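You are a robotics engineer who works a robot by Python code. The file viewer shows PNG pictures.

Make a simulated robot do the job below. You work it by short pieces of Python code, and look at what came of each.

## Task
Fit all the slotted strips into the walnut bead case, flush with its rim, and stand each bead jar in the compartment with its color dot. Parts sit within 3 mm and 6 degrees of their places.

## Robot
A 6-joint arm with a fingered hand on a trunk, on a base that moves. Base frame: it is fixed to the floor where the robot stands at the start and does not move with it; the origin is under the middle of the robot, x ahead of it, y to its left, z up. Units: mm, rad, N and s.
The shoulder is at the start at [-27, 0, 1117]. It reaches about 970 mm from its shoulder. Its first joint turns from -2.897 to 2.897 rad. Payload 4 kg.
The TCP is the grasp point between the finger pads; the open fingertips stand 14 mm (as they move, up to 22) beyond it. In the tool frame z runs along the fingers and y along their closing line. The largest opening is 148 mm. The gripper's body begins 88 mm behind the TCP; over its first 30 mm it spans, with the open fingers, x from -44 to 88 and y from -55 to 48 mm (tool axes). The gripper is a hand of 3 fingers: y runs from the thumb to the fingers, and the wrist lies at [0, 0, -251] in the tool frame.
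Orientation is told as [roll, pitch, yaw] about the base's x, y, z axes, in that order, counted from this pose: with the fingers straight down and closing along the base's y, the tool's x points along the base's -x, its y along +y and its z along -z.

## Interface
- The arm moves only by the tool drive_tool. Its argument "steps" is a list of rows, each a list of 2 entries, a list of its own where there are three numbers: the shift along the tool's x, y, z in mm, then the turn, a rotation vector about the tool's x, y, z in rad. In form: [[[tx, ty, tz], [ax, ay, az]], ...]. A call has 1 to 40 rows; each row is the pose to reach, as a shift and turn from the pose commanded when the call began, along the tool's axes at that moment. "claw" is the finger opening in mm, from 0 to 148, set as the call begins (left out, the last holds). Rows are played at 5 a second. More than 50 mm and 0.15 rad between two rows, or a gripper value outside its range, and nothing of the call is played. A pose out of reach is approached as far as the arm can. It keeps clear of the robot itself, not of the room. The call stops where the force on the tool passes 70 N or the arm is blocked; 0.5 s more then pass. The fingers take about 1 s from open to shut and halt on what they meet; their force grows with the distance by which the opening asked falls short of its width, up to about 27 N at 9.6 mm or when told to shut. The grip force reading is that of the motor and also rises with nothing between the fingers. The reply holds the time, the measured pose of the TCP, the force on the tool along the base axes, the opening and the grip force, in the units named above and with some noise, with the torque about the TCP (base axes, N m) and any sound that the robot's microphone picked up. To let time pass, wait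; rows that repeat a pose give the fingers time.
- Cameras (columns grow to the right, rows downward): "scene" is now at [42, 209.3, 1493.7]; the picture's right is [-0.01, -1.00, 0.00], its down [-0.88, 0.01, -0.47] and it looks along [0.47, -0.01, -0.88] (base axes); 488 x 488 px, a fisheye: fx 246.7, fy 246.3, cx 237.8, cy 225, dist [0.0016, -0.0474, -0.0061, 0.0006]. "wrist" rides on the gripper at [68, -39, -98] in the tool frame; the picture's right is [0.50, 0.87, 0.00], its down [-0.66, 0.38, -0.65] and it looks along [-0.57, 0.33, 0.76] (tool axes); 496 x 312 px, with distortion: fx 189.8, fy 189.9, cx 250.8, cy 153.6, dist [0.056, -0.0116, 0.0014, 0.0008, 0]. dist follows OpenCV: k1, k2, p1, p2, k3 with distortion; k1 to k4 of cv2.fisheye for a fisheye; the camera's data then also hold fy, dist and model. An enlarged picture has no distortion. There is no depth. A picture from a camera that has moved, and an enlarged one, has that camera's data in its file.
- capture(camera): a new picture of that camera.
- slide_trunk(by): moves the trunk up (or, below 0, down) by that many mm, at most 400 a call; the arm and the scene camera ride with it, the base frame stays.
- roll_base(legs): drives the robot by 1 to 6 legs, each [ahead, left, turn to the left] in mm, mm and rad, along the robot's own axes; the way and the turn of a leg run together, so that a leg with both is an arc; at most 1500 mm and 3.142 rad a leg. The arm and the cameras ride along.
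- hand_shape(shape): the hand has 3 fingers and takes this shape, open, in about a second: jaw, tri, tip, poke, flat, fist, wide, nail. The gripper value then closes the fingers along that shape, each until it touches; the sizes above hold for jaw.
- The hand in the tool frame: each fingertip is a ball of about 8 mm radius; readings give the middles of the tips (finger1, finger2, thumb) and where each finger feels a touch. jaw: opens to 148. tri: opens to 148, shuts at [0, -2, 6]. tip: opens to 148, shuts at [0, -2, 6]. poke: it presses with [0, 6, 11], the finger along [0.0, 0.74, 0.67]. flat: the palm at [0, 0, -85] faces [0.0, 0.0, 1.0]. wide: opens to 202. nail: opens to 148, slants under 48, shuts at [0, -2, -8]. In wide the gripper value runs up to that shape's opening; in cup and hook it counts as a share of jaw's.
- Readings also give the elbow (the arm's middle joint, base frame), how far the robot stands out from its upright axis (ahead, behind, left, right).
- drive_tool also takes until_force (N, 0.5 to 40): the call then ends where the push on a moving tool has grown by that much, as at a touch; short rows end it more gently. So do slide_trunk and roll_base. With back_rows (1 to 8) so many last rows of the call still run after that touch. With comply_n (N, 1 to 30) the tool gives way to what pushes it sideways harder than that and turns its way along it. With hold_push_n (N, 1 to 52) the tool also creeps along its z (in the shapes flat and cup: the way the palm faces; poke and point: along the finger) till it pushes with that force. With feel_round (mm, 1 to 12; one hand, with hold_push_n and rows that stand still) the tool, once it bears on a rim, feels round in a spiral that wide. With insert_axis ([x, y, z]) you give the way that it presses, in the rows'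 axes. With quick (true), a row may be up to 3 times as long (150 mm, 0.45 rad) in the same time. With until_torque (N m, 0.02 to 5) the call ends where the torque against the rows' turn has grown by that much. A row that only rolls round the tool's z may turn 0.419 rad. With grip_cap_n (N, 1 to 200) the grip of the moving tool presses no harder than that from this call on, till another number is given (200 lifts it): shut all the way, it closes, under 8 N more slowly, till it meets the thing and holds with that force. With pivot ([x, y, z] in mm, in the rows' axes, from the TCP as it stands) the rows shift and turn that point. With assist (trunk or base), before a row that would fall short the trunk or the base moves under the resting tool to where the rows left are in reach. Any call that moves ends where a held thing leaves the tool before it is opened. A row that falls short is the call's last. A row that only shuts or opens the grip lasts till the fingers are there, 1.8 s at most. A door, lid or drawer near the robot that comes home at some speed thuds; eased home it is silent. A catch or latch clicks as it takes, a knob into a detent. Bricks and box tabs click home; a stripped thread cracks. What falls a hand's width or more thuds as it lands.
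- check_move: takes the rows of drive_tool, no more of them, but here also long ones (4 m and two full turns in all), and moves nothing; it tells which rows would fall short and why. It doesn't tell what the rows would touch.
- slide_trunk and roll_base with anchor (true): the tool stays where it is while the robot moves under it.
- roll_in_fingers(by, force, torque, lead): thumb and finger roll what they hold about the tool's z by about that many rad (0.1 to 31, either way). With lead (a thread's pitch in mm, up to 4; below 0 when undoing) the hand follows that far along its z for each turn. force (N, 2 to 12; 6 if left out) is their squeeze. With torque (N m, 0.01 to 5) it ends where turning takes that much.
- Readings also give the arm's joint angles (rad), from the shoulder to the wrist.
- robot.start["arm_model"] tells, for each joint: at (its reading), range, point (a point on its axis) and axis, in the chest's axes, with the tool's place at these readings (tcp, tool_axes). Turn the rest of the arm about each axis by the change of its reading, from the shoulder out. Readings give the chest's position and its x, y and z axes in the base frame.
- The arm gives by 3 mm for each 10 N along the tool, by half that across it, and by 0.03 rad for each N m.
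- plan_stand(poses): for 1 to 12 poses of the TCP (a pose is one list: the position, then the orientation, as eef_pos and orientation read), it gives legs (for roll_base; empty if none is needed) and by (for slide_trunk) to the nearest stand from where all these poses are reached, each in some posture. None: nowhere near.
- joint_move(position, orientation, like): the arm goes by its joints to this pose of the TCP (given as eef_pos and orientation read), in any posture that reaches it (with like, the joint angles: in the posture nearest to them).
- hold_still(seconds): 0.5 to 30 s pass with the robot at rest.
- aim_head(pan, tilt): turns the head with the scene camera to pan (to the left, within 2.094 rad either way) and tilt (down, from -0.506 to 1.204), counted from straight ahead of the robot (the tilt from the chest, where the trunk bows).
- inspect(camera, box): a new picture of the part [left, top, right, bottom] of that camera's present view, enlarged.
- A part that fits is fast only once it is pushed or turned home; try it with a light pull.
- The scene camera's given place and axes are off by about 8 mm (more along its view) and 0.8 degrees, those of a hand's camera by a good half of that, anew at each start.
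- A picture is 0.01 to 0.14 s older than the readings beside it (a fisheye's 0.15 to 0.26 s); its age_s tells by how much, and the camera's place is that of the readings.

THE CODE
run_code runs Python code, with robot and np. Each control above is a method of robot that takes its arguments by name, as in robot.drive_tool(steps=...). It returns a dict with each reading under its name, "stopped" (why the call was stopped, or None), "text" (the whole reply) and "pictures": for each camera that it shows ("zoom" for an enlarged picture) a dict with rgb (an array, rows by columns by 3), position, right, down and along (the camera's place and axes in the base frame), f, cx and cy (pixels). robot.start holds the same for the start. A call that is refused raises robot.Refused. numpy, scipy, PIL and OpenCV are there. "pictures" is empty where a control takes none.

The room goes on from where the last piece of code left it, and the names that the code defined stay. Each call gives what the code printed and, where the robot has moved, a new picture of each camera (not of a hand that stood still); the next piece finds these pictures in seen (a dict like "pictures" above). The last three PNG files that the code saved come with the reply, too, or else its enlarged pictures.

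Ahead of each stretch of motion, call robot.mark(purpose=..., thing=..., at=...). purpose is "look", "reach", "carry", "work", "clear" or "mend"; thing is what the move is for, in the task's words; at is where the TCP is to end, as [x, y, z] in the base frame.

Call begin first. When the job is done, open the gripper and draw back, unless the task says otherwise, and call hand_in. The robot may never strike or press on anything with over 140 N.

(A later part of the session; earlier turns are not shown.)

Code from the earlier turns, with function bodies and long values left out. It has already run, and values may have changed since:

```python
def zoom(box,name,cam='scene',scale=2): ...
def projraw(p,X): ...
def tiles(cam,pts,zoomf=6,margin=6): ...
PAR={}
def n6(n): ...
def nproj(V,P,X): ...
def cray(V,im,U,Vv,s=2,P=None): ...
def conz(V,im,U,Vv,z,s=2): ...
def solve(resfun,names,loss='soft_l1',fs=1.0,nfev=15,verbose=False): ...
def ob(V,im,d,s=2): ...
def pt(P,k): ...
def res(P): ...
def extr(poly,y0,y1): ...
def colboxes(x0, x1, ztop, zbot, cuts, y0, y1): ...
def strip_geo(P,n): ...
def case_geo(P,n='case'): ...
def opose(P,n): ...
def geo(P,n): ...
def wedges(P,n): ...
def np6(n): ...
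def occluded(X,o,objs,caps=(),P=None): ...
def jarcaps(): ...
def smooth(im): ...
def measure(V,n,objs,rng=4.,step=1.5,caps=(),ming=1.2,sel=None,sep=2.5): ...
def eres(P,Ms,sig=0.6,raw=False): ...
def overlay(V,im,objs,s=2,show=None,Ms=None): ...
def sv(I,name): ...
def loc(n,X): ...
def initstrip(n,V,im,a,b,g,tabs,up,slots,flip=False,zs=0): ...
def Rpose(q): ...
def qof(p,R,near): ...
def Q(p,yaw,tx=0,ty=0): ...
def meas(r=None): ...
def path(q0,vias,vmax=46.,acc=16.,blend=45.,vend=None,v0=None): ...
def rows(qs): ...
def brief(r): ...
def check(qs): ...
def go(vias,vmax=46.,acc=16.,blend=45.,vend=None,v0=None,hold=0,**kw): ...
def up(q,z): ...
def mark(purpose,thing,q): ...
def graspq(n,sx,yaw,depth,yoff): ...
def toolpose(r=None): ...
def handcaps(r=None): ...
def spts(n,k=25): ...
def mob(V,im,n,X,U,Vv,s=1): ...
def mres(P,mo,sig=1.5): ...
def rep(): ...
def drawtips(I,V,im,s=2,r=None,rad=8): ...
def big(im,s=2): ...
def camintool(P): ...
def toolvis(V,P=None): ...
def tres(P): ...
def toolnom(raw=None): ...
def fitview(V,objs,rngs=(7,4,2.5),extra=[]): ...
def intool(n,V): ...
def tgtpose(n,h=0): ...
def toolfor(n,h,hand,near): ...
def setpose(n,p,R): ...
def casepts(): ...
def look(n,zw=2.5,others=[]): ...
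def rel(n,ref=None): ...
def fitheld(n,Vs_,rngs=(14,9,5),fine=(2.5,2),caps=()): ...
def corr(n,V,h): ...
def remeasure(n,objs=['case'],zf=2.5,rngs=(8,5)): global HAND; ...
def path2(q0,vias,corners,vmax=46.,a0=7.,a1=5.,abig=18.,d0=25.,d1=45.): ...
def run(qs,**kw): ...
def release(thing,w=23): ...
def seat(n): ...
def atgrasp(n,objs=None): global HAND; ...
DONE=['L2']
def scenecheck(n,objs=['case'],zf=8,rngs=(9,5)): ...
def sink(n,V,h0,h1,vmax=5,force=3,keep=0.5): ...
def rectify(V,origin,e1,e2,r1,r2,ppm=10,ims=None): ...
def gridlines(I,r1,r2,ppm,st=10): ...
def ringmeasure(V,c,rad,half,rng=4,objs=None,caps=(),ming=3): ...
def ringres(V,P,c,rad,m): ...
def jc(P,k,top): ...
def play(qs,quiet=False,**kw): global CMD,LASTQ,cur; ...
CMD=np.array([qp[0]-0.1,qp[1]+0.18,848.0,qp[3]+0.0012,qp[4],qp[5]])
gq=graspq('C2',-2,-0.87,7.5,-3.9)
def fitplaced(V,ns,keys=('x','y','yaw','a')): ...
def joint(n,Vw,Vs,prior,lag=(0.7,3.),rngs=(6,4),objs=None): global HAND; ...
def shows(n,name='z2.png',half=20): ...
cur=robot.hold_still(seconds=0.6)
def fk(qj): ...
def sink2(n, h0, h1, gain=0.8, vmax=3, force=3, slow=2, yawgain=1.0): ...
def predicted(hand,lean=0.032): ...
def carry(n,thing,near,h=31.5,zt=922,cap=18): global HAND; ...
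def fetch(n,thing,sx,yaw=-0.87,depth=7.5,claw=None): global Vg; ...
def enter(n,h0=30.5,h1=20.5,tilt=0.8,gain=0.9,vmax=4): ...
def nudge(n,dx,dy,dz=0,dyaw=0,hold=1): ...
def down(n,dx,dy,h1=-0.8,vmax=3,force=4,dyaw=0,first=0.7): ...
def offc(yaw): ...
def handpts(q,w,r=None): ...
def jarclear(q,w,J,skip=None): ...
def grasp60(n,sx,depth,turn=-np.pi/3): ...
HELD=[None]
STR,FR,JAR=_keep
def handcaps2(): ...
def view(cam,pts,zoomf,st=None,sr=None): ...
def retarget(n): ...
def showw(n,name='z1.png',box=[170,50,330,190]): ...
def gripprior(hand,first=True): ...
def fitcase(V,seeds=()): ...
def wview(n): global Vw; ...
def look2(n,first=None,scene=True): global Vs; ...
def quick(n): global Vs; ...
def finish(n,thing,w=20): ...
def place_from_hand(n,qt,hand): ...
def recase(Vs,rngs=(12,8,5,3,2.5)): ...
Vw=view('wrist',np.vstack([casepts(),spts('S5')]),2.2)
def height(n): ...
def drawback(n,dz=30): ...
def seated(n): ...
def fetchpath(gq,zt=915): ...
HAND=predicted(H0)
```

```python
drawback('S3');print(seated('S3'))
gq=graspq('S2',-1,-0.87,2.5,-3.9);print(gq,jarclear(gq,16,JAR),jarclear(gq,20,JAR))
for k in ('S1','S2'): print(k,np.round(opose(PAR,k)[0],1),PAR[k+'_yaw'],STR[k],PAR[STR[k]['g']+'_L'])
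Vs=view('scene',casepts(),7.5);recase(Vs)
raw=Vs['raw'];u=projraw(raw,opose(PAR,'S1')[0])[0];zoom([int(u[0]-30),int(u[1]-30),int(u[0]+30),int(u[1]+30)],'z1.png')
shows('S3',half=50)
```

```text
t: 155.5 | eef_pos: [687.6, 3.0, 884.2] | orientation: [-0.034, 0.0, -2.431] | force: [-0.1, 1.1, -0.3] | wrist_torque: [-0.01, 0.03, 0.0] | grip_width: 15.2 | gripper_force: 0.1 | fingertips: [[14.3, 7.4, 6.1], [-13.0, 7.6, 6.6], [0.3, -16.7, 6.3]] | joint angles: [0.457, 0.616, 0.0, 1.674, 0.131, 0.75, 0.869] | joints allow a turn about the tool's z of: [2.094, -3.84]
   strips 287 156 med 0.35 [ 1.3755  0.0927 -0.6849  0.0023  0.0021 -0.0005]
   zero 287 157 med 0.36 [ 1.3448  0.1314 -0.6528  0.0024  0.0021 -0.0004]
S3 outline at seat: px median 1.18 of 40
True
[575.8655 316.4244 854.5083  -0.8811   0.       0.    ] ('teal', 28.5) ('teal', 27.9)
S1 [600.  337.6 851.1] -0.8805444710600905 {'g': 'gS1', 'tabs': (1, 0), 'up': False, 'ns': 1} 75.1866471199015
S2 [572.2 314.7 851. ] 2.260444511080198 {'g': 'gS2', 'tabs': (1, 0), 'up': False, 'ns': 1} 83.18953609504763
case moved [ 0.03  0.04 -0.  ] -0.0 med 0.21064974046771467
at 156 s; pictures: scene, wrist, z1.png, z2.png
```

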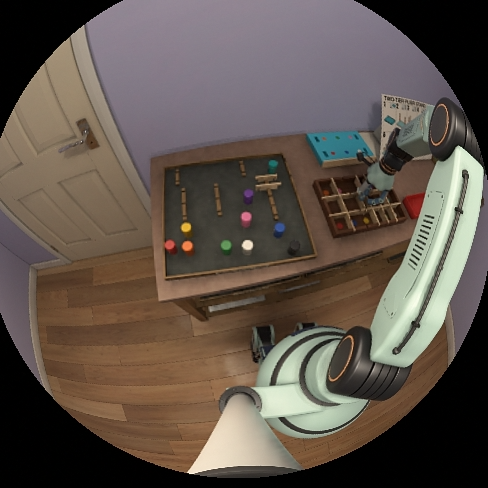

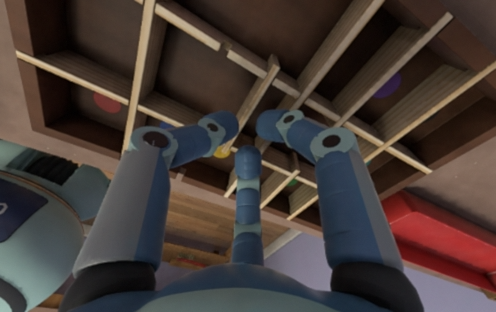

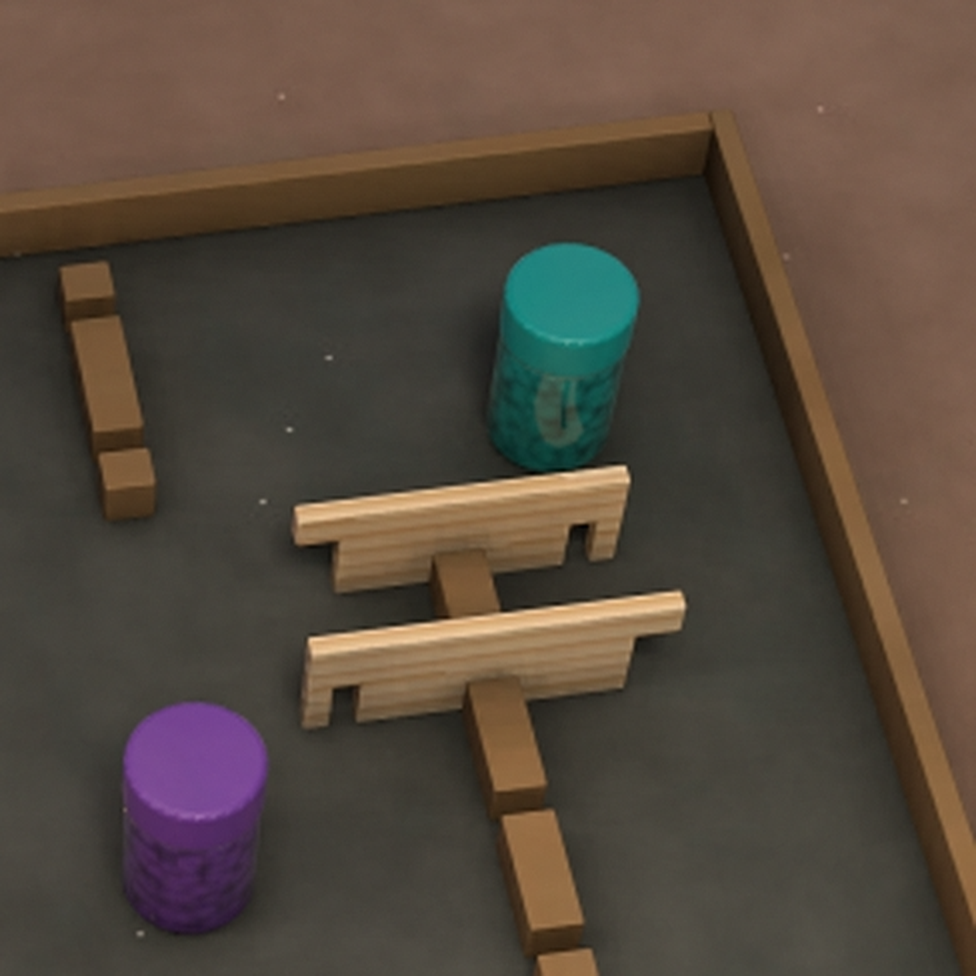

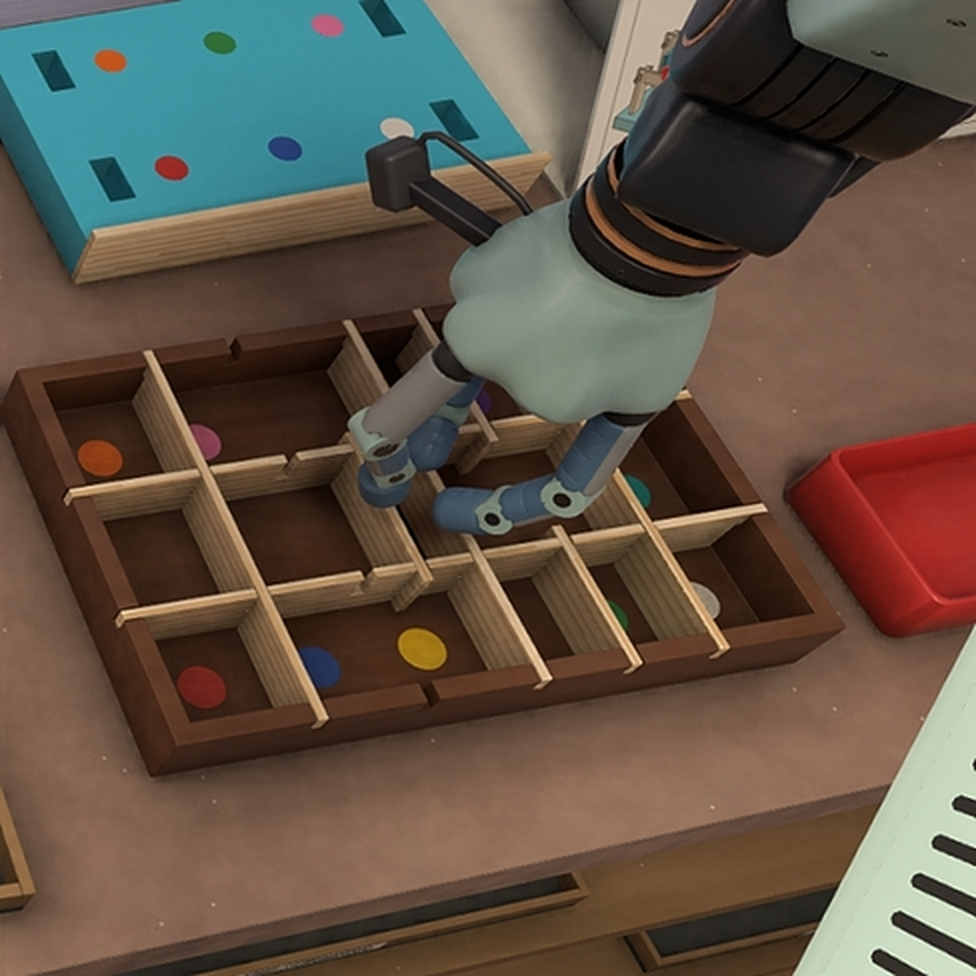

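```python
n='S2';gq=graspq(n,-1,-0.87,2.5,-3.9);mark('reach','short strip for the far row',gq)
qs=fetchpath(gq);print(min(jarclear(q,23,JAR)[1] for q in qs))
run(qs,claw=23);Vg=atgrasp(n)
z=zoom([170,50,330,190],'z1.png',cam='wrist');sv(overlay(Vg,z,['S1','S2']),'z1.png')
```

```text
26.7
t: 159.2 | eef_pos: [576.0, 315.4, 853.9] | orientation: [0.0, 0.001, -0.884] | force: [0.0, 0.2, 0.5] | wrist_torque: [0.01, 0.02, 0.04] | grip_width: 21.8 | gripper_force: 0.1 | fingertips: [[17.2, 10.0, 6.8], [-16.6, 10.0, 6.4], [0.2, -20.1, 5.9]] | joint angles: [-0.176, 0.705, 0.0, 1.571, -0.035, 0.728, 0.072] | joints allow a turn about the tool's z of: [2.793, -2.967]
v71w 129 med 0.27 [ 1.7187 -0.1693 -0.0251  0.0002  0.0015  0.0004]
strip in tool [ 0.64 -4.73  2.21] x axis [ 1.     -0.0026  0.0041] vis-cmd [ 0.02  0.48 -0.78] [-0.0036  0.0057  0.0007]
at 159 s; pictures: scene, wrist, z1.png
```

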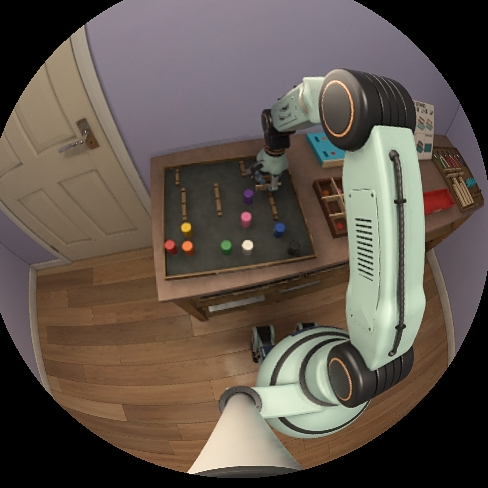

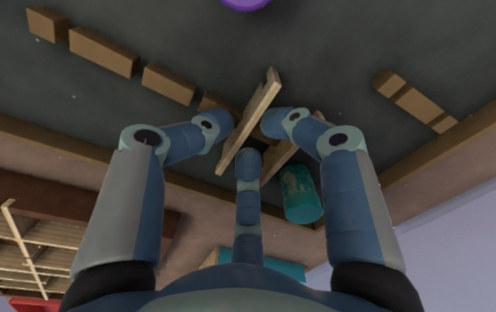

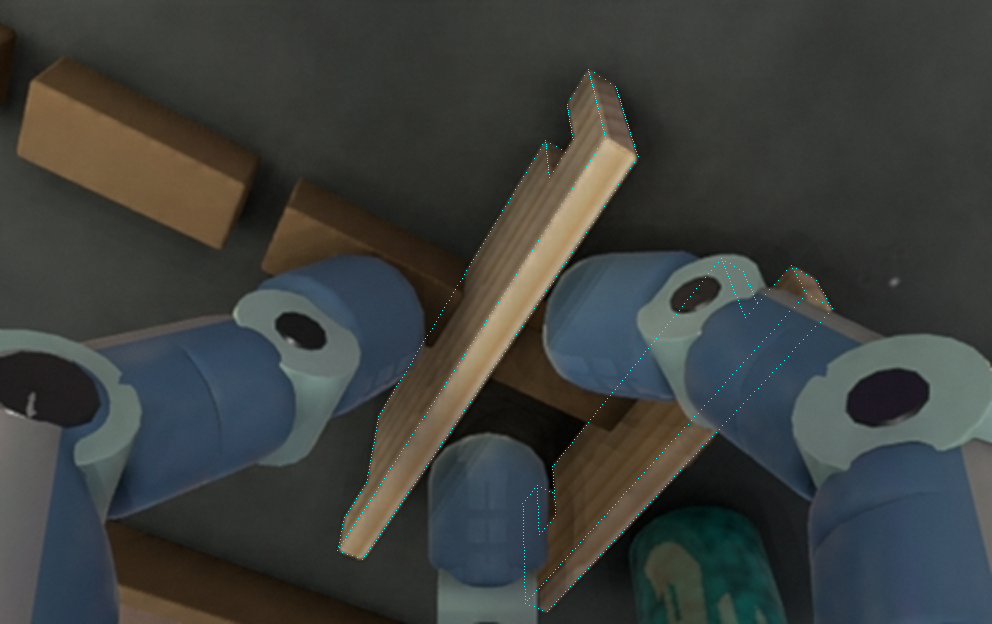

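```python
H0=HAND;z0=toolnom()[2]
play([up(CMD,CMD[2]+0.7)],claw=0,grip_cap_n=18)
dz=toolnom()[2]-z0;print(dz);H0=(H0[0]+[0,0,dz],H0[1])
```

```text
t: 160.3 | eef_pos: [576.1, 315.5, 854.3] | orientation: [0.002, 0.001, -0.884] | force: [0.1, 0.0, 0.2] | wrist_torque: [-0.02, -0.01, -0.01] | grip_width: 1.2 | gripper_force: 17.8 | fingertips: [[6.3, 3.9, 6.8], [-7.2, 4.6, 6.6], [0.8, -12.5, 7.0]] | touch: [[2.6, 0.6, 6.7], [-4.6, 0.5, 6.5], [0.4, -8.0, 7.3]] | joint angles: [-0.176, 0.705, 0.0, 1.571, -0.035, 0.728, 0.072] | joints allow a turn about the tool's z of: [2.793, -2.967]
0.4155137508957978
at 160 s; pictures: scene, wrist
```

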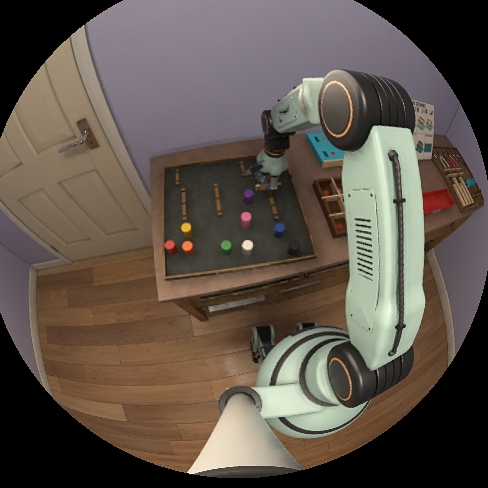

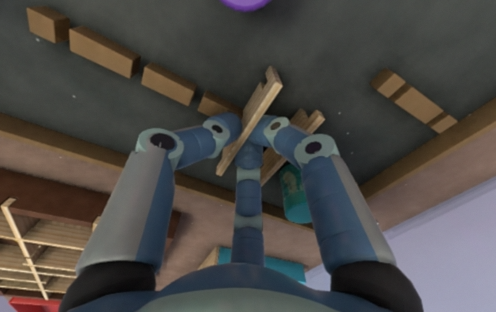

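```python
def inhand(n,h0,rngs=(9,5),first=True):
    # in-hand pose from the wrist view alone
    global HAND,Vw
    Vw=view('wrist',spts(n),2.2);Vw['ims']+=tiles('wrist',spts(n),4.5)['ims']
    place_from_hand(n,qof(*toolvis(Vw),CMD[3]),h0);HAND=h0
    pr=gripprior(h0,False);pr=(pr[0],pr[1]+[0,0.4,-0.7],np.array([1.2,1.2,1.2]))
    joint(n,Vw,None,pr,rngs=rngs)
keepS2={k:PAR[k] for k in np6('S2')}
inhand('S2',H0);print(HAND,predicted(H0))
z=zoom([170,50,330,190],'z1.png',cam='wrist');sv(overlay(Vw,z,['S2'],Ms=Vw['M']),'z1.png')
```

```text
S2 wrist 74 0.41 scene 0 None lag [0.0, 0.0, 0.0] prior res [0.1 0.1 0.2] sd [0.0824 0.047  0.1939 0.0015 0.0024 0.0033]
in hand [ 0.78 -4.02  2.23] change [ 0.14  0.7  -0.39] [0.0456 0.0051 0.0004]
S2 in its seat frame: centre [ -48.64 -272.33   -1.74] rot [ 0.0353 -0.0272 -1.6019]
   end -42 top [  -5.75 -230.76   -1.5 ] bottom [  -4.67 -230.64   -1.48]
   end 42 top [ -91.53 -313.91   -1.98] bottom [ -90.45 -313.78   -1.96]
(array([ 0.7809, -4.0247,  2.2332]), array([[ 1.    , -0.0027,  0.0094],
       [-0.0031, -0.9991,  0.0417],
       [ 0.0092, -0.0417, -0.9991]])) (array([ 0.6409, -3.855 ,  1.0299]), array([[ 1.    , -0.0026,  0.0041],
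       [-0.0024, -0.9994, -0.0359],
       [ 0.0042,  0.0359, -0.9993]]))
at 160 s; pictures: z1.png
```

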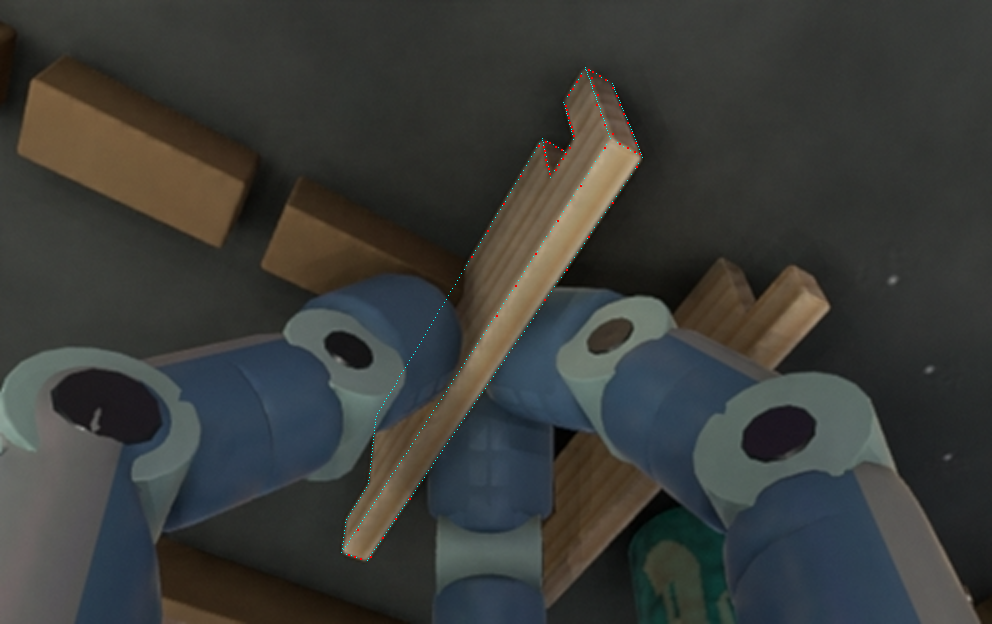

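```python
def carry2(n,thing,near,zt=922,h=31.5):
    HELD[0]=n
    hv=toolfor(n,h,HAND,near)+offc(near);print(hv);assert abs(hv[3]-near)<0.15
    qs=path2(CMD,[up(CMD,zt),up(hv,zt),hv],[(zt-CMD[2]-34,70),(70,zt-hv[2]-18)],a0=6,a1=4.5,d1=35);qs=np.vstack([qs,qs[-1]])
    mark('carry',thing,toolfor(n,0,HAND,near));run(qs)
def look3(n,rngs=(18,10,5)):
    global Vs
    pr=gripprior(HAND,False);pr=(pr[0],pr[1],np.array([0.8,0.8,1.0]))
    wview(n);Vs=view('scene',np.vstack([casepts(),spts(n)]),7.5);fitview(Vs,['case'],(4,2.5))
    joint(n,Vw,Vs,pr,rngs=rngs)
n='S2'
# path check: the strip passes over the teal jar? lowest strip edge vs jar tops
print(toolfor(n,31.5,HAND,0.72))
carry2(n,'short strip for the far row',0.72)
look3(n);fitplaced([Vw,Vs],['L1']);retarget(n);rel(n)
showw(n);shows(n)
```

```text
[713.3494  80.2312 887.1579   0.7177   0.0252   0.0345]
[713.2524  82.7158 886.5579   0.7217   0.0252   0.0345]
t: 164.5 | eef_pos: [712.0, 81.1, 887.0] | orientation: [0.041, 0.008, 0.72] | force: [0.6, 0.7, 0.0] | wrist_torque: [0.04, -0.01, 0.0] | grip_width: 1.4 | gripper_force: 18.2 | fingertips: [[5.7, 5.6, 5.7], [-5.4, 4.1, 4.8], [-0.2, -10.2, 6.0]] | touch: [-, -, [0.4, -6.8, 5.6]] | joint angles: [0.325, 0.689, 0.0, 1.496, 0.103, 0.852, -2.124] | joints allow a turn about the tool's z of: [5.061, -0.873]
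   strips 178 111 med 0.25 [-0.5682 -0.3549  0.8466  0.0003 -0.0013 -0.0002]
   zero 179 109 med 0.26 [-0.5804 -0.3499  0.8414  0.0003 -0.0012 -0.0002]
v74s 717 med 0.19 [ 0.0964 -0.1173 -0.0331 -0.     -0.     -0.0002]
S2 wrist 90 0.48 scene 61 0.32 lag [0.13, 0.23, 0.69] prior res [-0.3  1.6 -1.2] sd [0.0437 0.0921 0.1968 0.0013 0.0022 0.0031]
in hand [ 0.54 -2.9   0.98] change [-0.24  1.12 -1.25] [-0.0585 -0.0109 -0.0007]
S2 in its seat frame: centre [-0.27 -1.46 31.62] rot [-0.0569 -0.0089  0.0013]
   end -42 top [-0.26 -1.53 31.25] bottom [-0.02 -3.08 31.3 ]
   end 42 top [-0.27 -1.4  31.98] bottom [-0.02 -2.95 32.03]
  L1 433 off seat [ 0.08  0.   -0.2 ] [-0.     -0.      0.0003]
seat moved to [-47.96  62.84]
S2 in its seat frame: centre [-0.27 -1.5  31.62] rot [-0.0569 -0.0089  0.0013]
   end -42 top [-0.27 -1.57 31.25] bottom [-0.03 -3.12 31.3 ]
   end 42 top [-0.28 -1.44 31.98] bottom [-0.03 -2.99 32.03]
at 165 s; pictures: scene, wrist, z1.png, z2.png
```

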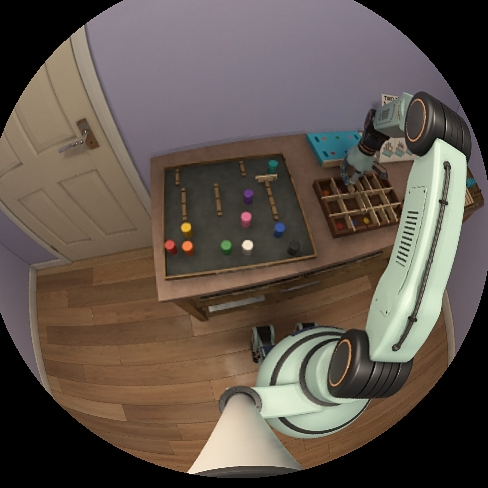

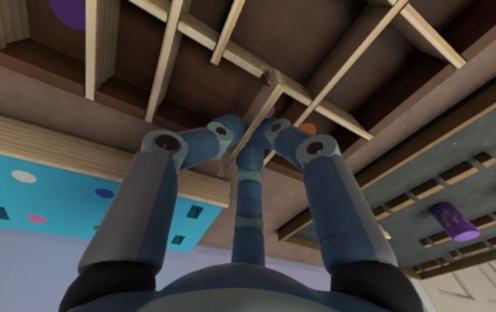

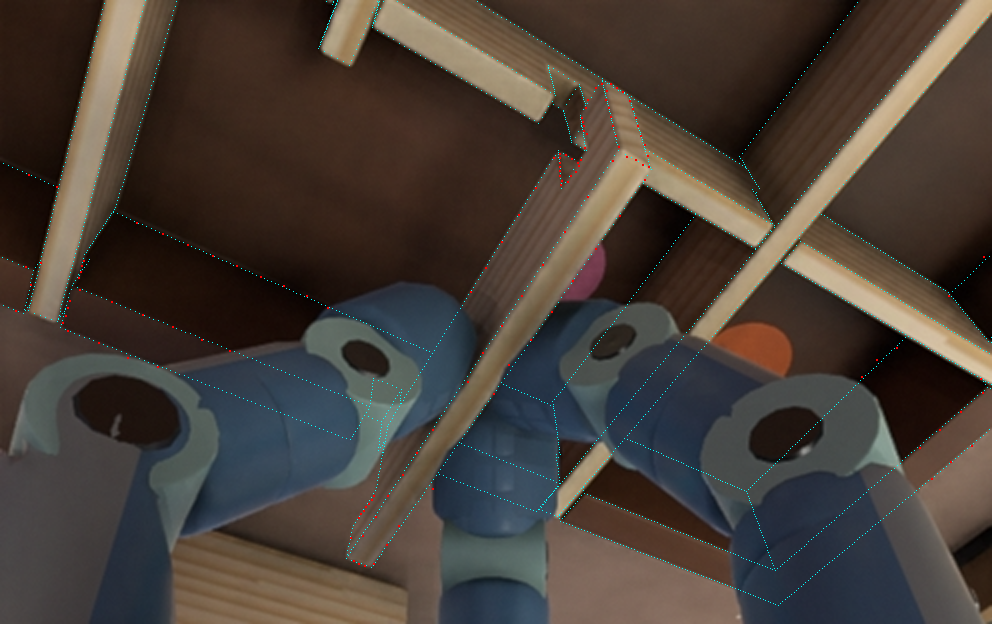

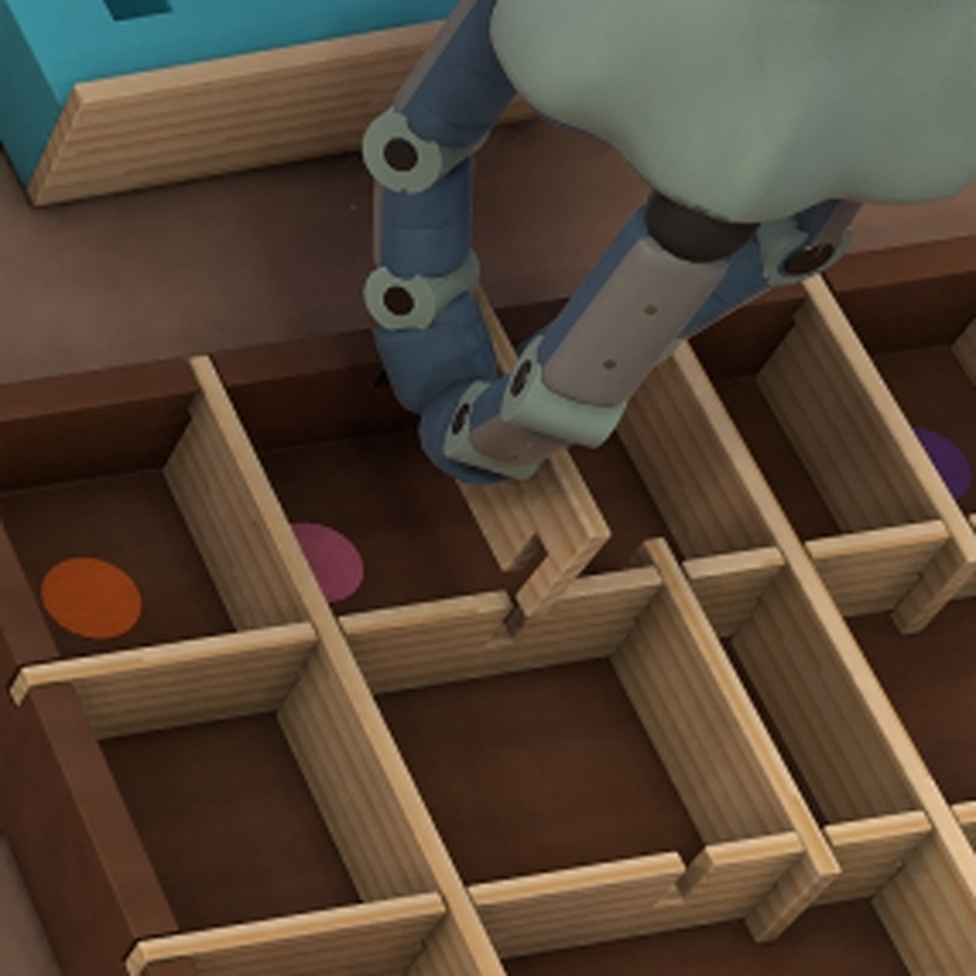

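```python
def straighten(n,h0=29.5,tilt=1.0):
    qv=qof(*toolvis(Vw),CMD[3]);qt=toolfor(n,h0,HAND,CMD[3]);d=qt-qv;d[4:]*=tilt
    Rn=Rpose(qv+d);pt_,Rt=tgtpose(n,h0);ref=np.array([0,0,-20.])
    d[:3]=pt_+Rt@ref-Rn@(HAND[0]+HAND[1]@ref)-qv[:3]
    return play(np.array([CMD+d*0.5,CMD+d,CMD+d]))
straighten('S2');quick('S2');showw('S2')
```

```text
t: 165.4 | eef_pos: [713.3, 79.8, 884.6] | orientation: [-0.012, -0.001, 0.722] | force: [0.5, -0.7, 0.3] | wrist_torque: [-0.04, 0.0, 0.03] | grip_width: 1.4 | gripper_force: 17.8 | fingertips: [[5.7, 5.6, 5.7], [-5.4, 4.1, 4.8], [-0.2, -10.2, 6.0]] | touch: [-, -, [0.4, -6.0, 6.2]] | joint angles: [0.307, 0.672, 0.0, 1.534, 0.042, 0.796, -2.066] | joints allow a turn about the tool's z of: [5.061, -0.873]
   strips 184 105 med 0.27 [ 0.0512 -1.0574 -0.4826 -0.0001 -0.0019  0.0003]
   zero 184 105 med 0.29 [ 0.0478 -1.0596 -0.4835 -0.0001 -0.0018  0.0003]
held outline px: median 0.36, 70% 0.49
S2 in its seat frame: centre [ 0.32 -0.3  30.73] rot [-0.0016 -0.0012  0.0005]
   end -42 top [ 0.32 -0.32 30.68] bottom [ 0.36 -0.37 30.68]
   end 42 top [ 0.32 -0.28 30.78] bottom [ 0.36 -0.33 30.78]
at 165 s; pictures: scene, wrist, z1.png
```

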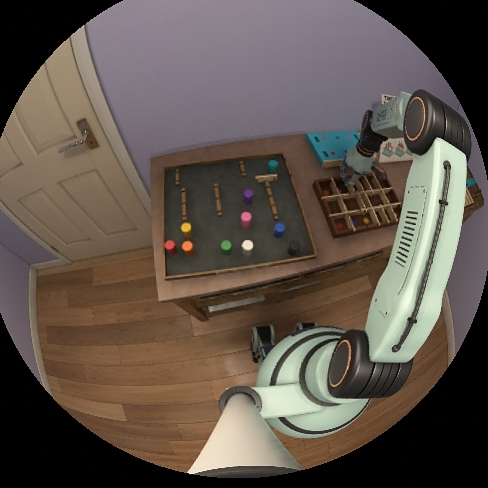

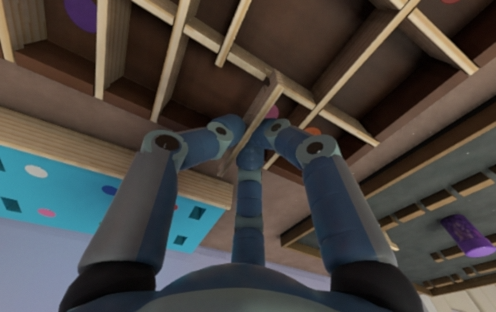

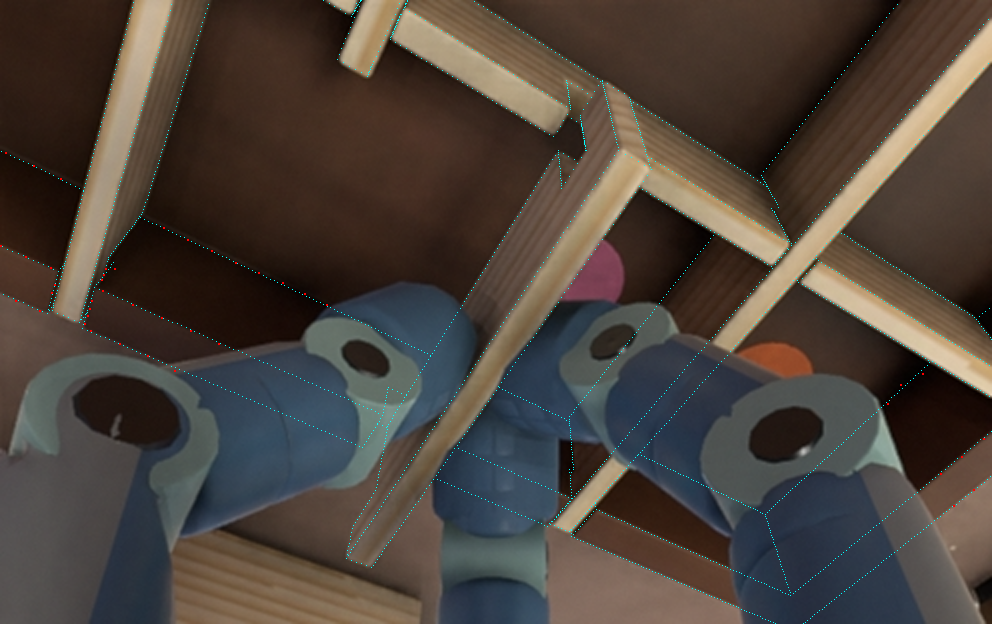

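```python
down('S2',-0.25,0.3,h1=17,first=0.8,force=3)
quick('S2');showw('S2')
```

```text
t: 167.1 | eef_pos: [713.4, 79.8, 872.5] | orientation: [-0.012, -0.001, 0.722] | force: [-1.5, -1.0, 2.1] | wrist_torque: [0.04, 0.01, 0.0] | grip_width: 1.7 | gripper_force: 18.0 | fingertips: [[5.7, 5.6, 5.7], [-5.4, 4.1, 4.8], [-0.2, -10.2, 6.0]] | touch: [-, -, [-0.6, -6.3, 6.0]] | joint angles: [0.307, 0.698, 0.0, 1.532, 0.042, 0.771, -2.066] | joints allow a turn about the tool's z of: [5.061, -0.873]
   strips 154 90 med 0.3 [-0.9508 -0.3388 -1.1842 -0.0007 -0.0016  0.0008]
   zero 156 91 med 0.29 [-0.9298 -0.3337 -1.1789 -0.0007 -0.0016  0.0008]
held outline px: median 2.08, 70% 2.86
S2 in its seat frame: centre [ 0.42  0.25 16.64] rot [-0.0016 -0.0011  0.0014]
   end -42 top [ 0.42  0.19 16.6 ] bottom [ 0.45  0.15 16.6 ]
   end 42 top [ 0.42  0.31 16.69] bottom [ 0.45  0.27 16.69]
  moved in the grip, refit:
S2 wrist 80 0.47 scene 0 None lag [0.0, 0.0, 0.0] prior res [ 0.8 -0.1 -0. ] sd [0.049  0.0736 0.1743 0.0014 0.0023 0.0036]
in hand [ 1.08 -2.95  1.01] change [ 0.54 -0.04  0.03] [-0.003   0.0501 -0.0027]
S2 in its seat frame: centre [ 0.96  0.29 16.62] rot [-0.0046  0.049  -0.0014]
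   end -42 top [ 1.01  0.36 18.66] bottom [-0.33  0.23 18.69]
   end 42 top [ 0.91  0.23 14.58] bottom [-0.43  0.11 14.61]
at 167 s; pictures: scene, wrist, z1.png
```

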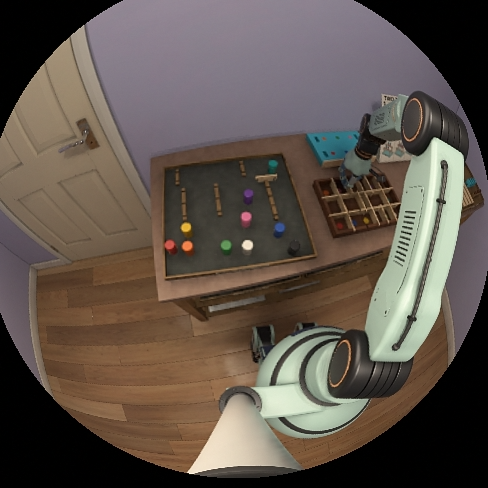

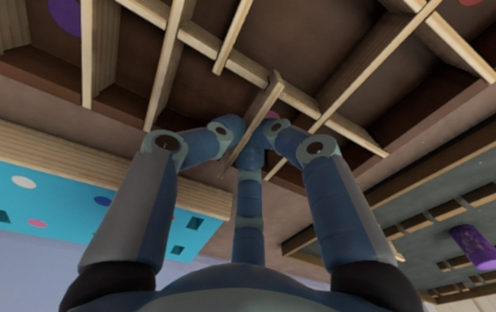

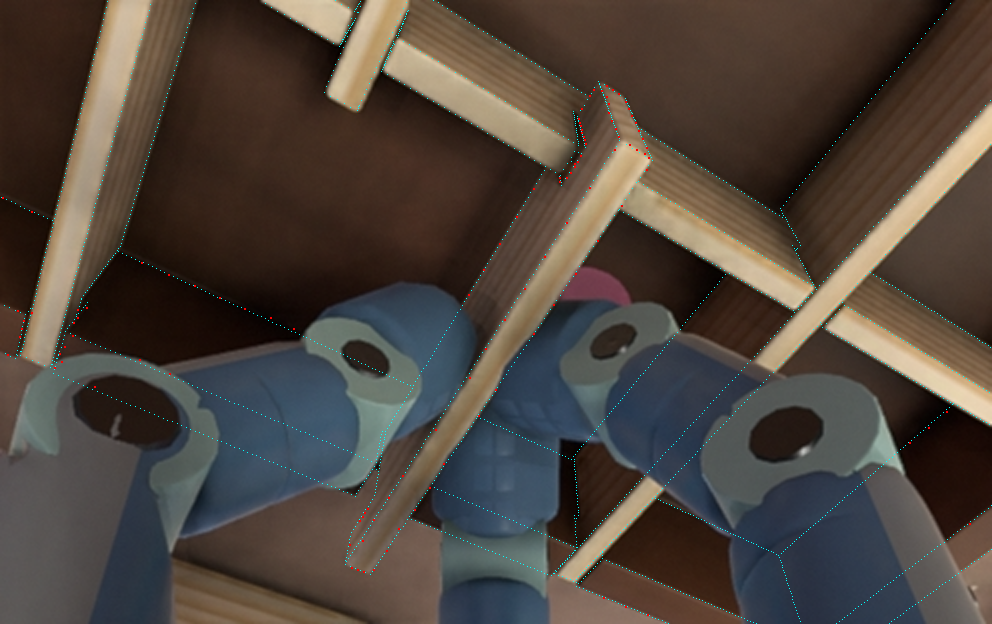

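```python
print({k:round(v,2) for k,v in PAR.items() if k.startswith('gS2') or k.startswith('gS1') or (k.startswith('case') or k.startswith('c_') or k.startswith('s_'))})
print([ (k,round(v,2)) for k,v in PAR.items() if not k.startswith('v') and not k.startswith('j') and not k[:2] in ('S1','S2','S3','S4','S5','L1','L2','C1','C2','C3')][:80])
z=zoom([265,60,315,110],'z1.png',cam='wrist');sv(overlay(Vw,z,['case','S2']+DONE),'z3.png')
shows('S2',half=14)
```

```text
{'case_x': 699.77, 'case_y': -0.8, 'case_z': 853.27, 'case_yaw': -0.85, 'case_a': -0.0, 'case_b': -0.0, 'c_L': 319.92, 'c_W': 209.87, 'c_t': 9.68, 'c_H': 33.51, 'c_D': 27.46, 'c_nw': 6.23, 'c_nd': 9.43, 'c_f0': -92.09, 'c_n0': -92.05, 'c_f1': -47.92, 'c_n1': -40.02, 'c_f2': 14.11, 'c_n2': 14.03, 'c_f3': 52.08, 'c_n3': 58.07, 'c_f4': 100.1, 'c_n4': 100.13, 'c_e0': -38.12, 'c_e1': 30.04, 's_t': 4.82, 's_h': 27.14, 's_tl': 10.05, 's_th': 8.14, 's_sw': 6.09, 's_du': 14.23, 's_dd': 12.94, 'gS1_L': 75.19, 'gS1_s0': 28.8, 'gS2_L': 83.19, 'gS2_s0': 32.84}
[('wrist_x', 2.37), ('scene_x', -1.45), ('wrist_y', 2.16), ('scene_y', 5.54), ('wrist_z', -1.76), ('scene_z', 1.23), ('wrist_a', -0.0), ('scene_a', -0.0), ('wrist_b', -0.0), ('scene_b', 0.0), ('wrist_c', 0.0), ('scene_c', 0.01), ('db_nl_x', 518.73), ('db_nl_y', 52.42), ('db_nl_z', 820.93), ('db_nr_x', 731.07), ('db_nr_y', -182.99), ('db_nr_z', 821.61), ('dblack_x', 836.13), ('dblack_y', -46.2), ('dblack_z', 815.33), ('dblue_x', 609.54), ('dblue_y', 8.3), ('dblue_z', 832.38), ('dc_fl_x', 674.05), ('dc_fl_y', 192.55), ('dc_fl_z', 852.73), ('dc_fr_x', 885.8), ('dc_fr_y', -43.69), ('dc_fr_z', 854.42), ('dc_nl_x', 519.42), ('dc_nl_y', 52.82), ('dc_nl_z', 851.86), ('dc_nr_x', 731.74), ('dc_nr_y', -183.27), ('dc_nr_z', 852.24), ('dgreen_x', 706.75), ('dgreen_y', -99.7), ('dgreen_z',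 841.78), ('dorange_x', 669.41), ('dorange_y', 138.35), ('dorange_z', 822.93), ('dpink_x', 704.53), ('dpink_y', 99.74), ('dpink_z', 822.3), ('dpurple_x', 802.59), ('dpurple_y', -8.8), ('dpurple_z', 816.22), ('dred_x', 571.64), ('dred_y', 49.92), ('dred_z', 830.5), ('dteal_x', 785.81), ('dteal_y', -91.91), ('dteal_z', 822.57), ('dwhite_x', 738.33), ('dwhite_y', -134.56), ('dwhite_z', 844.98), ('dyellow_x', 644.92), ('dyellow_y', -31.2), ('dyellow_z', 834.72), ('zdot', 824.89), ('zjar', 868.24), ('case_x', 699.77), ('case_y', -0.8), ('case_z', 853.27), ('case_yaw', -0.85), ('case_a', -0.0), ('case_b', -0.0), ('c_L', 319.92), ('c_W', 209.87), ('c_t', 9.68), ('c_H', 33.51), ('c_D', 27.46), ('c_nw', 6.23), ('c_nd', 9.43), ('c_f0', -92.09), ('c_n0', -92.05), ('c_f1', -47.92), ('c_n1', -40.02), ('c_f2', 14.11)]
at 167 s; pictures: z1.png, z3.png, z2.png
```

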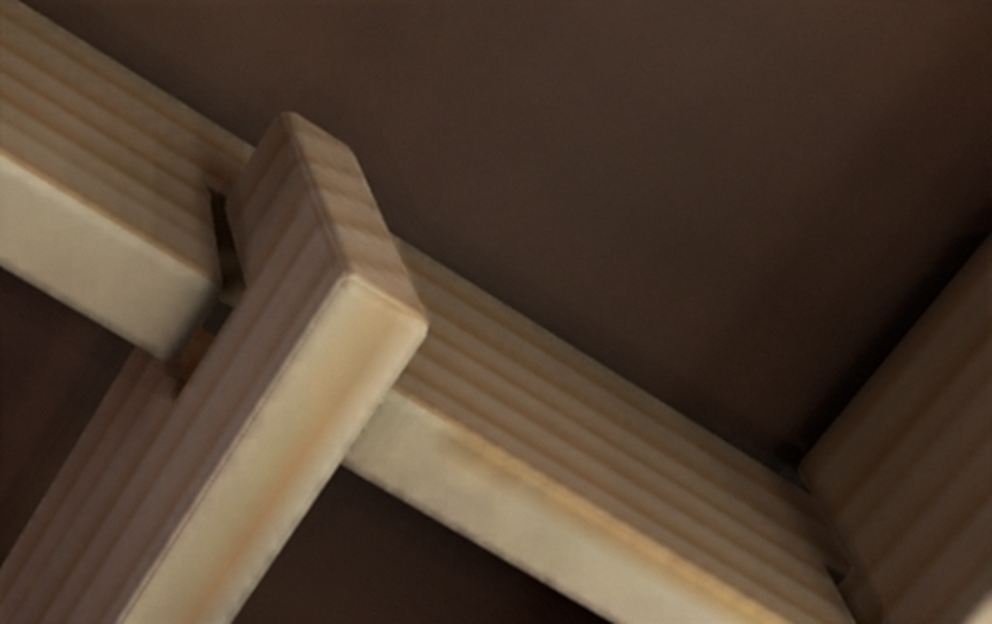

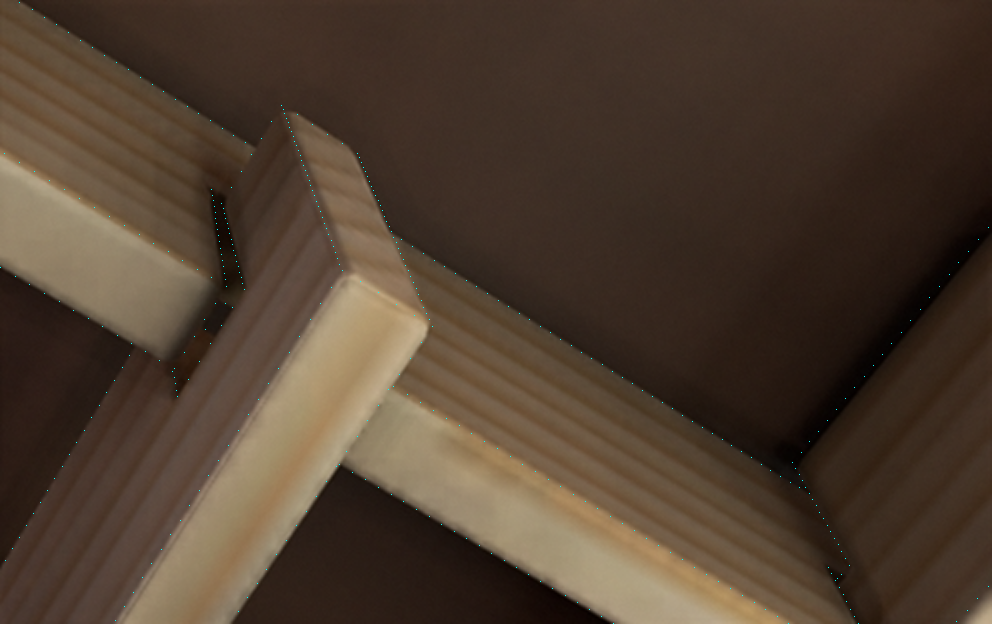

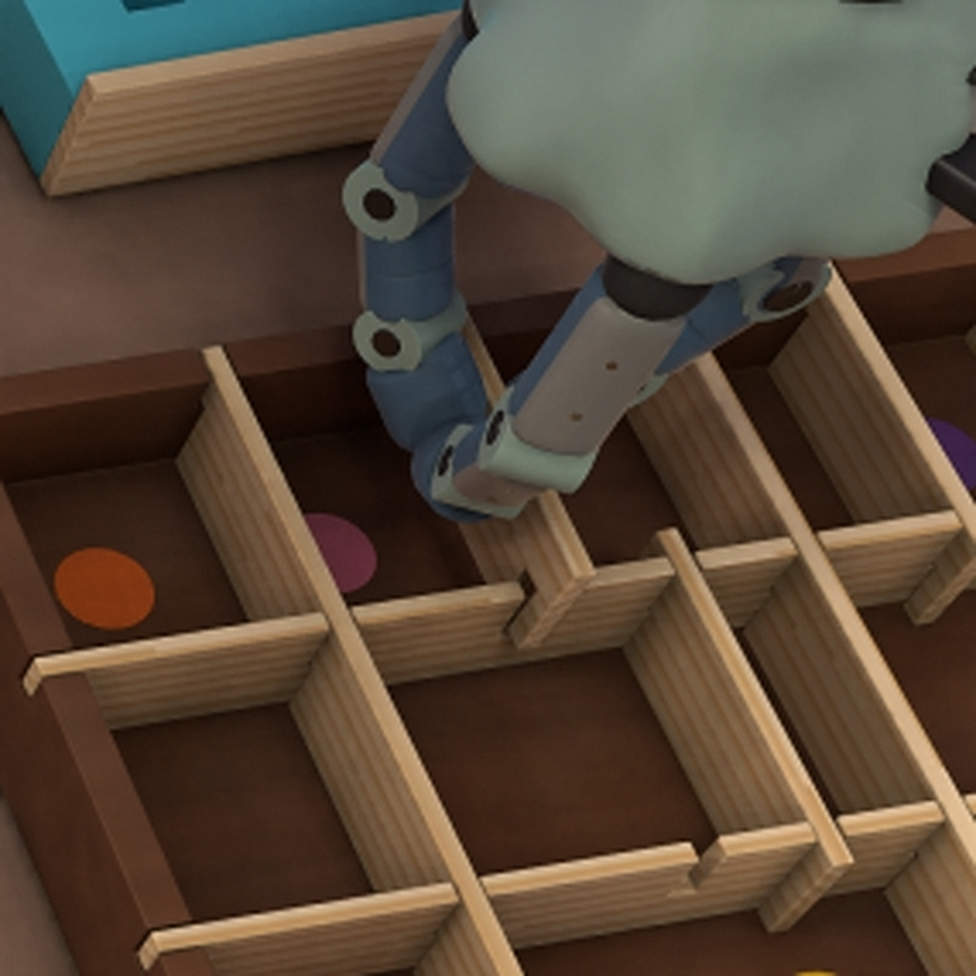

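```python
mark('mend','short strip for the far row',up(CMD,CMD[2]+2.5))
nudge('S2',0.8,-0.1,2.5,hold=2)
quick('S2');showw('S2')
```

```text
t: 167.7 | eef_pos: [713.5, 81.6, 872.9] | orientation: [-0.012, -0.001, 0.722] | force: [0.5, -0.4, -0.1] | wrist_torque: [0.03, -0.02, -0.01] | grip_width: 1.7 | gripper_force: 17.6 | fingertips: [[5.7, 5.6, 5.7], [-5.4, 4.1, 4.8], [-0.2, -10.2, 6.0]] | touch: [-, -, [0.2, -5.6, 5.6]] | joint angles: [0.307, 0.695, 0.0, 1.534, 0.042, 0.775, -2.066] | joints allow a turn about the tool's z of: [5.061, -0.873]
   strips 162 97 med 0.28 [-1.0593 -0.4259 -0.6395  0.0003 -0.0019  0.0016]
   zero 162 97 med 0.29 [-1.0629 -0.4246 -0.639   0.0004 -0.0019  0.0016]
held outline px: median 2.37, 70% 3.18
S2 in its seat frame: centre [ 0.78  0.22 18.31] rot [-0.0045  0.05   -0.0013]
   end -42 top [ 0.83  0.28 20.39] bottom [-0.54  0.16 20.42]
   end 42 top [ 0.72  0.16 16.23] bottom [-0.64  0.04 16.27]
  moved in the grip, refit:
S2 wrist 88 0.48 scene 0 None lag [0.0, 0.0, 0.0] prior res [-0.5 -0.   0.1] sd [0.0446 0.0726 0.1711 0.0012 0.0023 0.0033]
in hand [ 0.7  -2.97  1.  ] change [-0.38 -0.02 -0.01] [-0.0025 -0.0428  0.0022]
S2 in its seat frame: centre [ 0.4   0.25 18.32] rot [-0.007   0.0072  0.001 ]
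   end -42 top [ 0.4   0.21 18.62] bottom [ 0.2   0.01 18.62]
   end 42 top [ 0.4   0.29 18.02] bottom [ 0.2   0.1  18.03]
at 168 s; pictures: scene, wrist, z1.png
```

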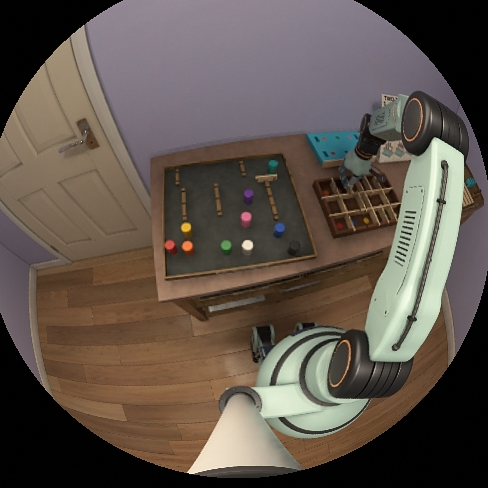

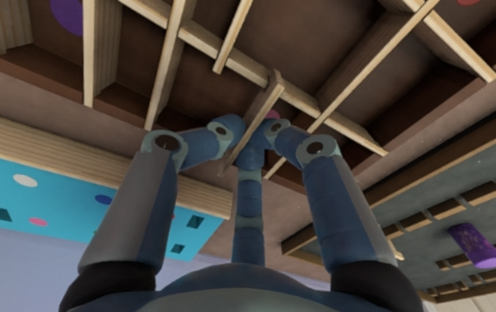

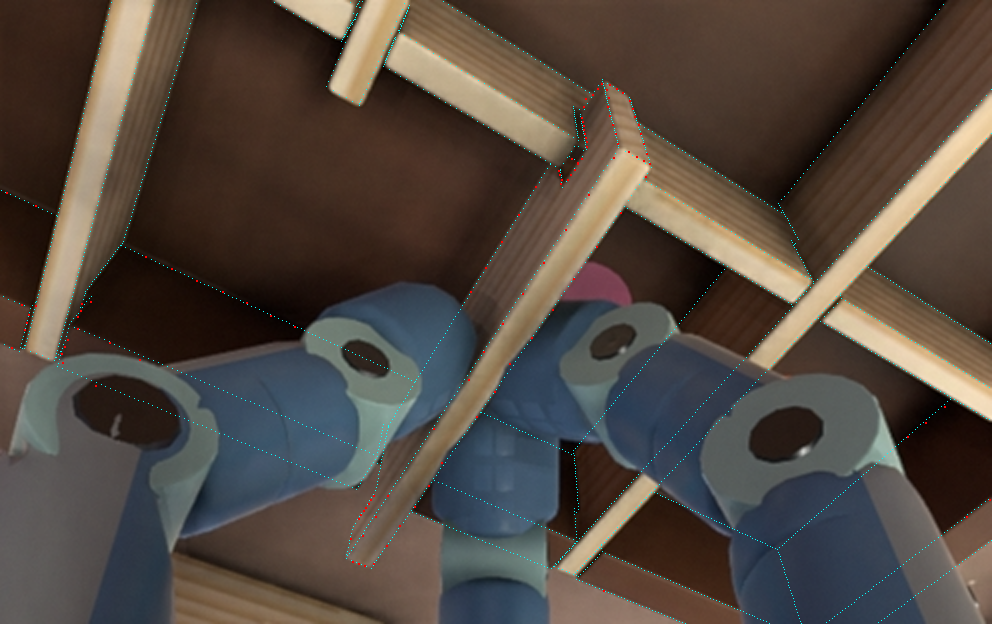

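```python
mark('carry','short strip for the far row',up(CMD,CMD[2]-18.5))
down('S2',0.35,0.0,h1=15.0,first=0.1,force=2.5)
quick('S2')
z=zoom([265,60,315,110],'z1.png',cam='wrist')
```

```text
t: 168.8 | eef_pos: [712.3, 79.8, 869.4] | orientation: [-0.012, -0.001, 0.722] | force: [0.4, -0.3, 0.5] | wrist_torque: [0.01, 0.01, 0.02] | grip_width: 1.7 | gripper_force: 18.4 | fingertips: [[5.7, 5.6, 5.7], [-5.4, 4.1, 4.8], [-0.2, -10.2, 6.0]] | touch: [-, -, [-0.9, -6.3, 5.9]] | joint angles: [0.307, 0.698, 0.0, 1.536, 0.042, 0.768, -2.068] | joints allow a turn about the tool's z of: [5.061, -0.873]
   strips 158 95 med 0.27 [-0.1745  0.3811 -0.2586  0.0003  0.0005 -0.0018]
   zero 158 95 med 0.27 [-0.1065  0.366  -0.2574  0.0002  0.0003 -0.0019]
held outline px: median 0.48, 70% 0.92
S2 in its seat frame: centre [ 0.92  0.29 15.24] rot [-0.0087  0.0049  0.0018]
   end -42 top [ 0.92  0.21 15.45] bottom [ 0.79 -0.02 15.45]
   end 42 top [ 0.92  0.37 15.04] bottom [ 0.79  0.13 15.04]
at 169 s; pictures: scene, wrist, z1.png
```

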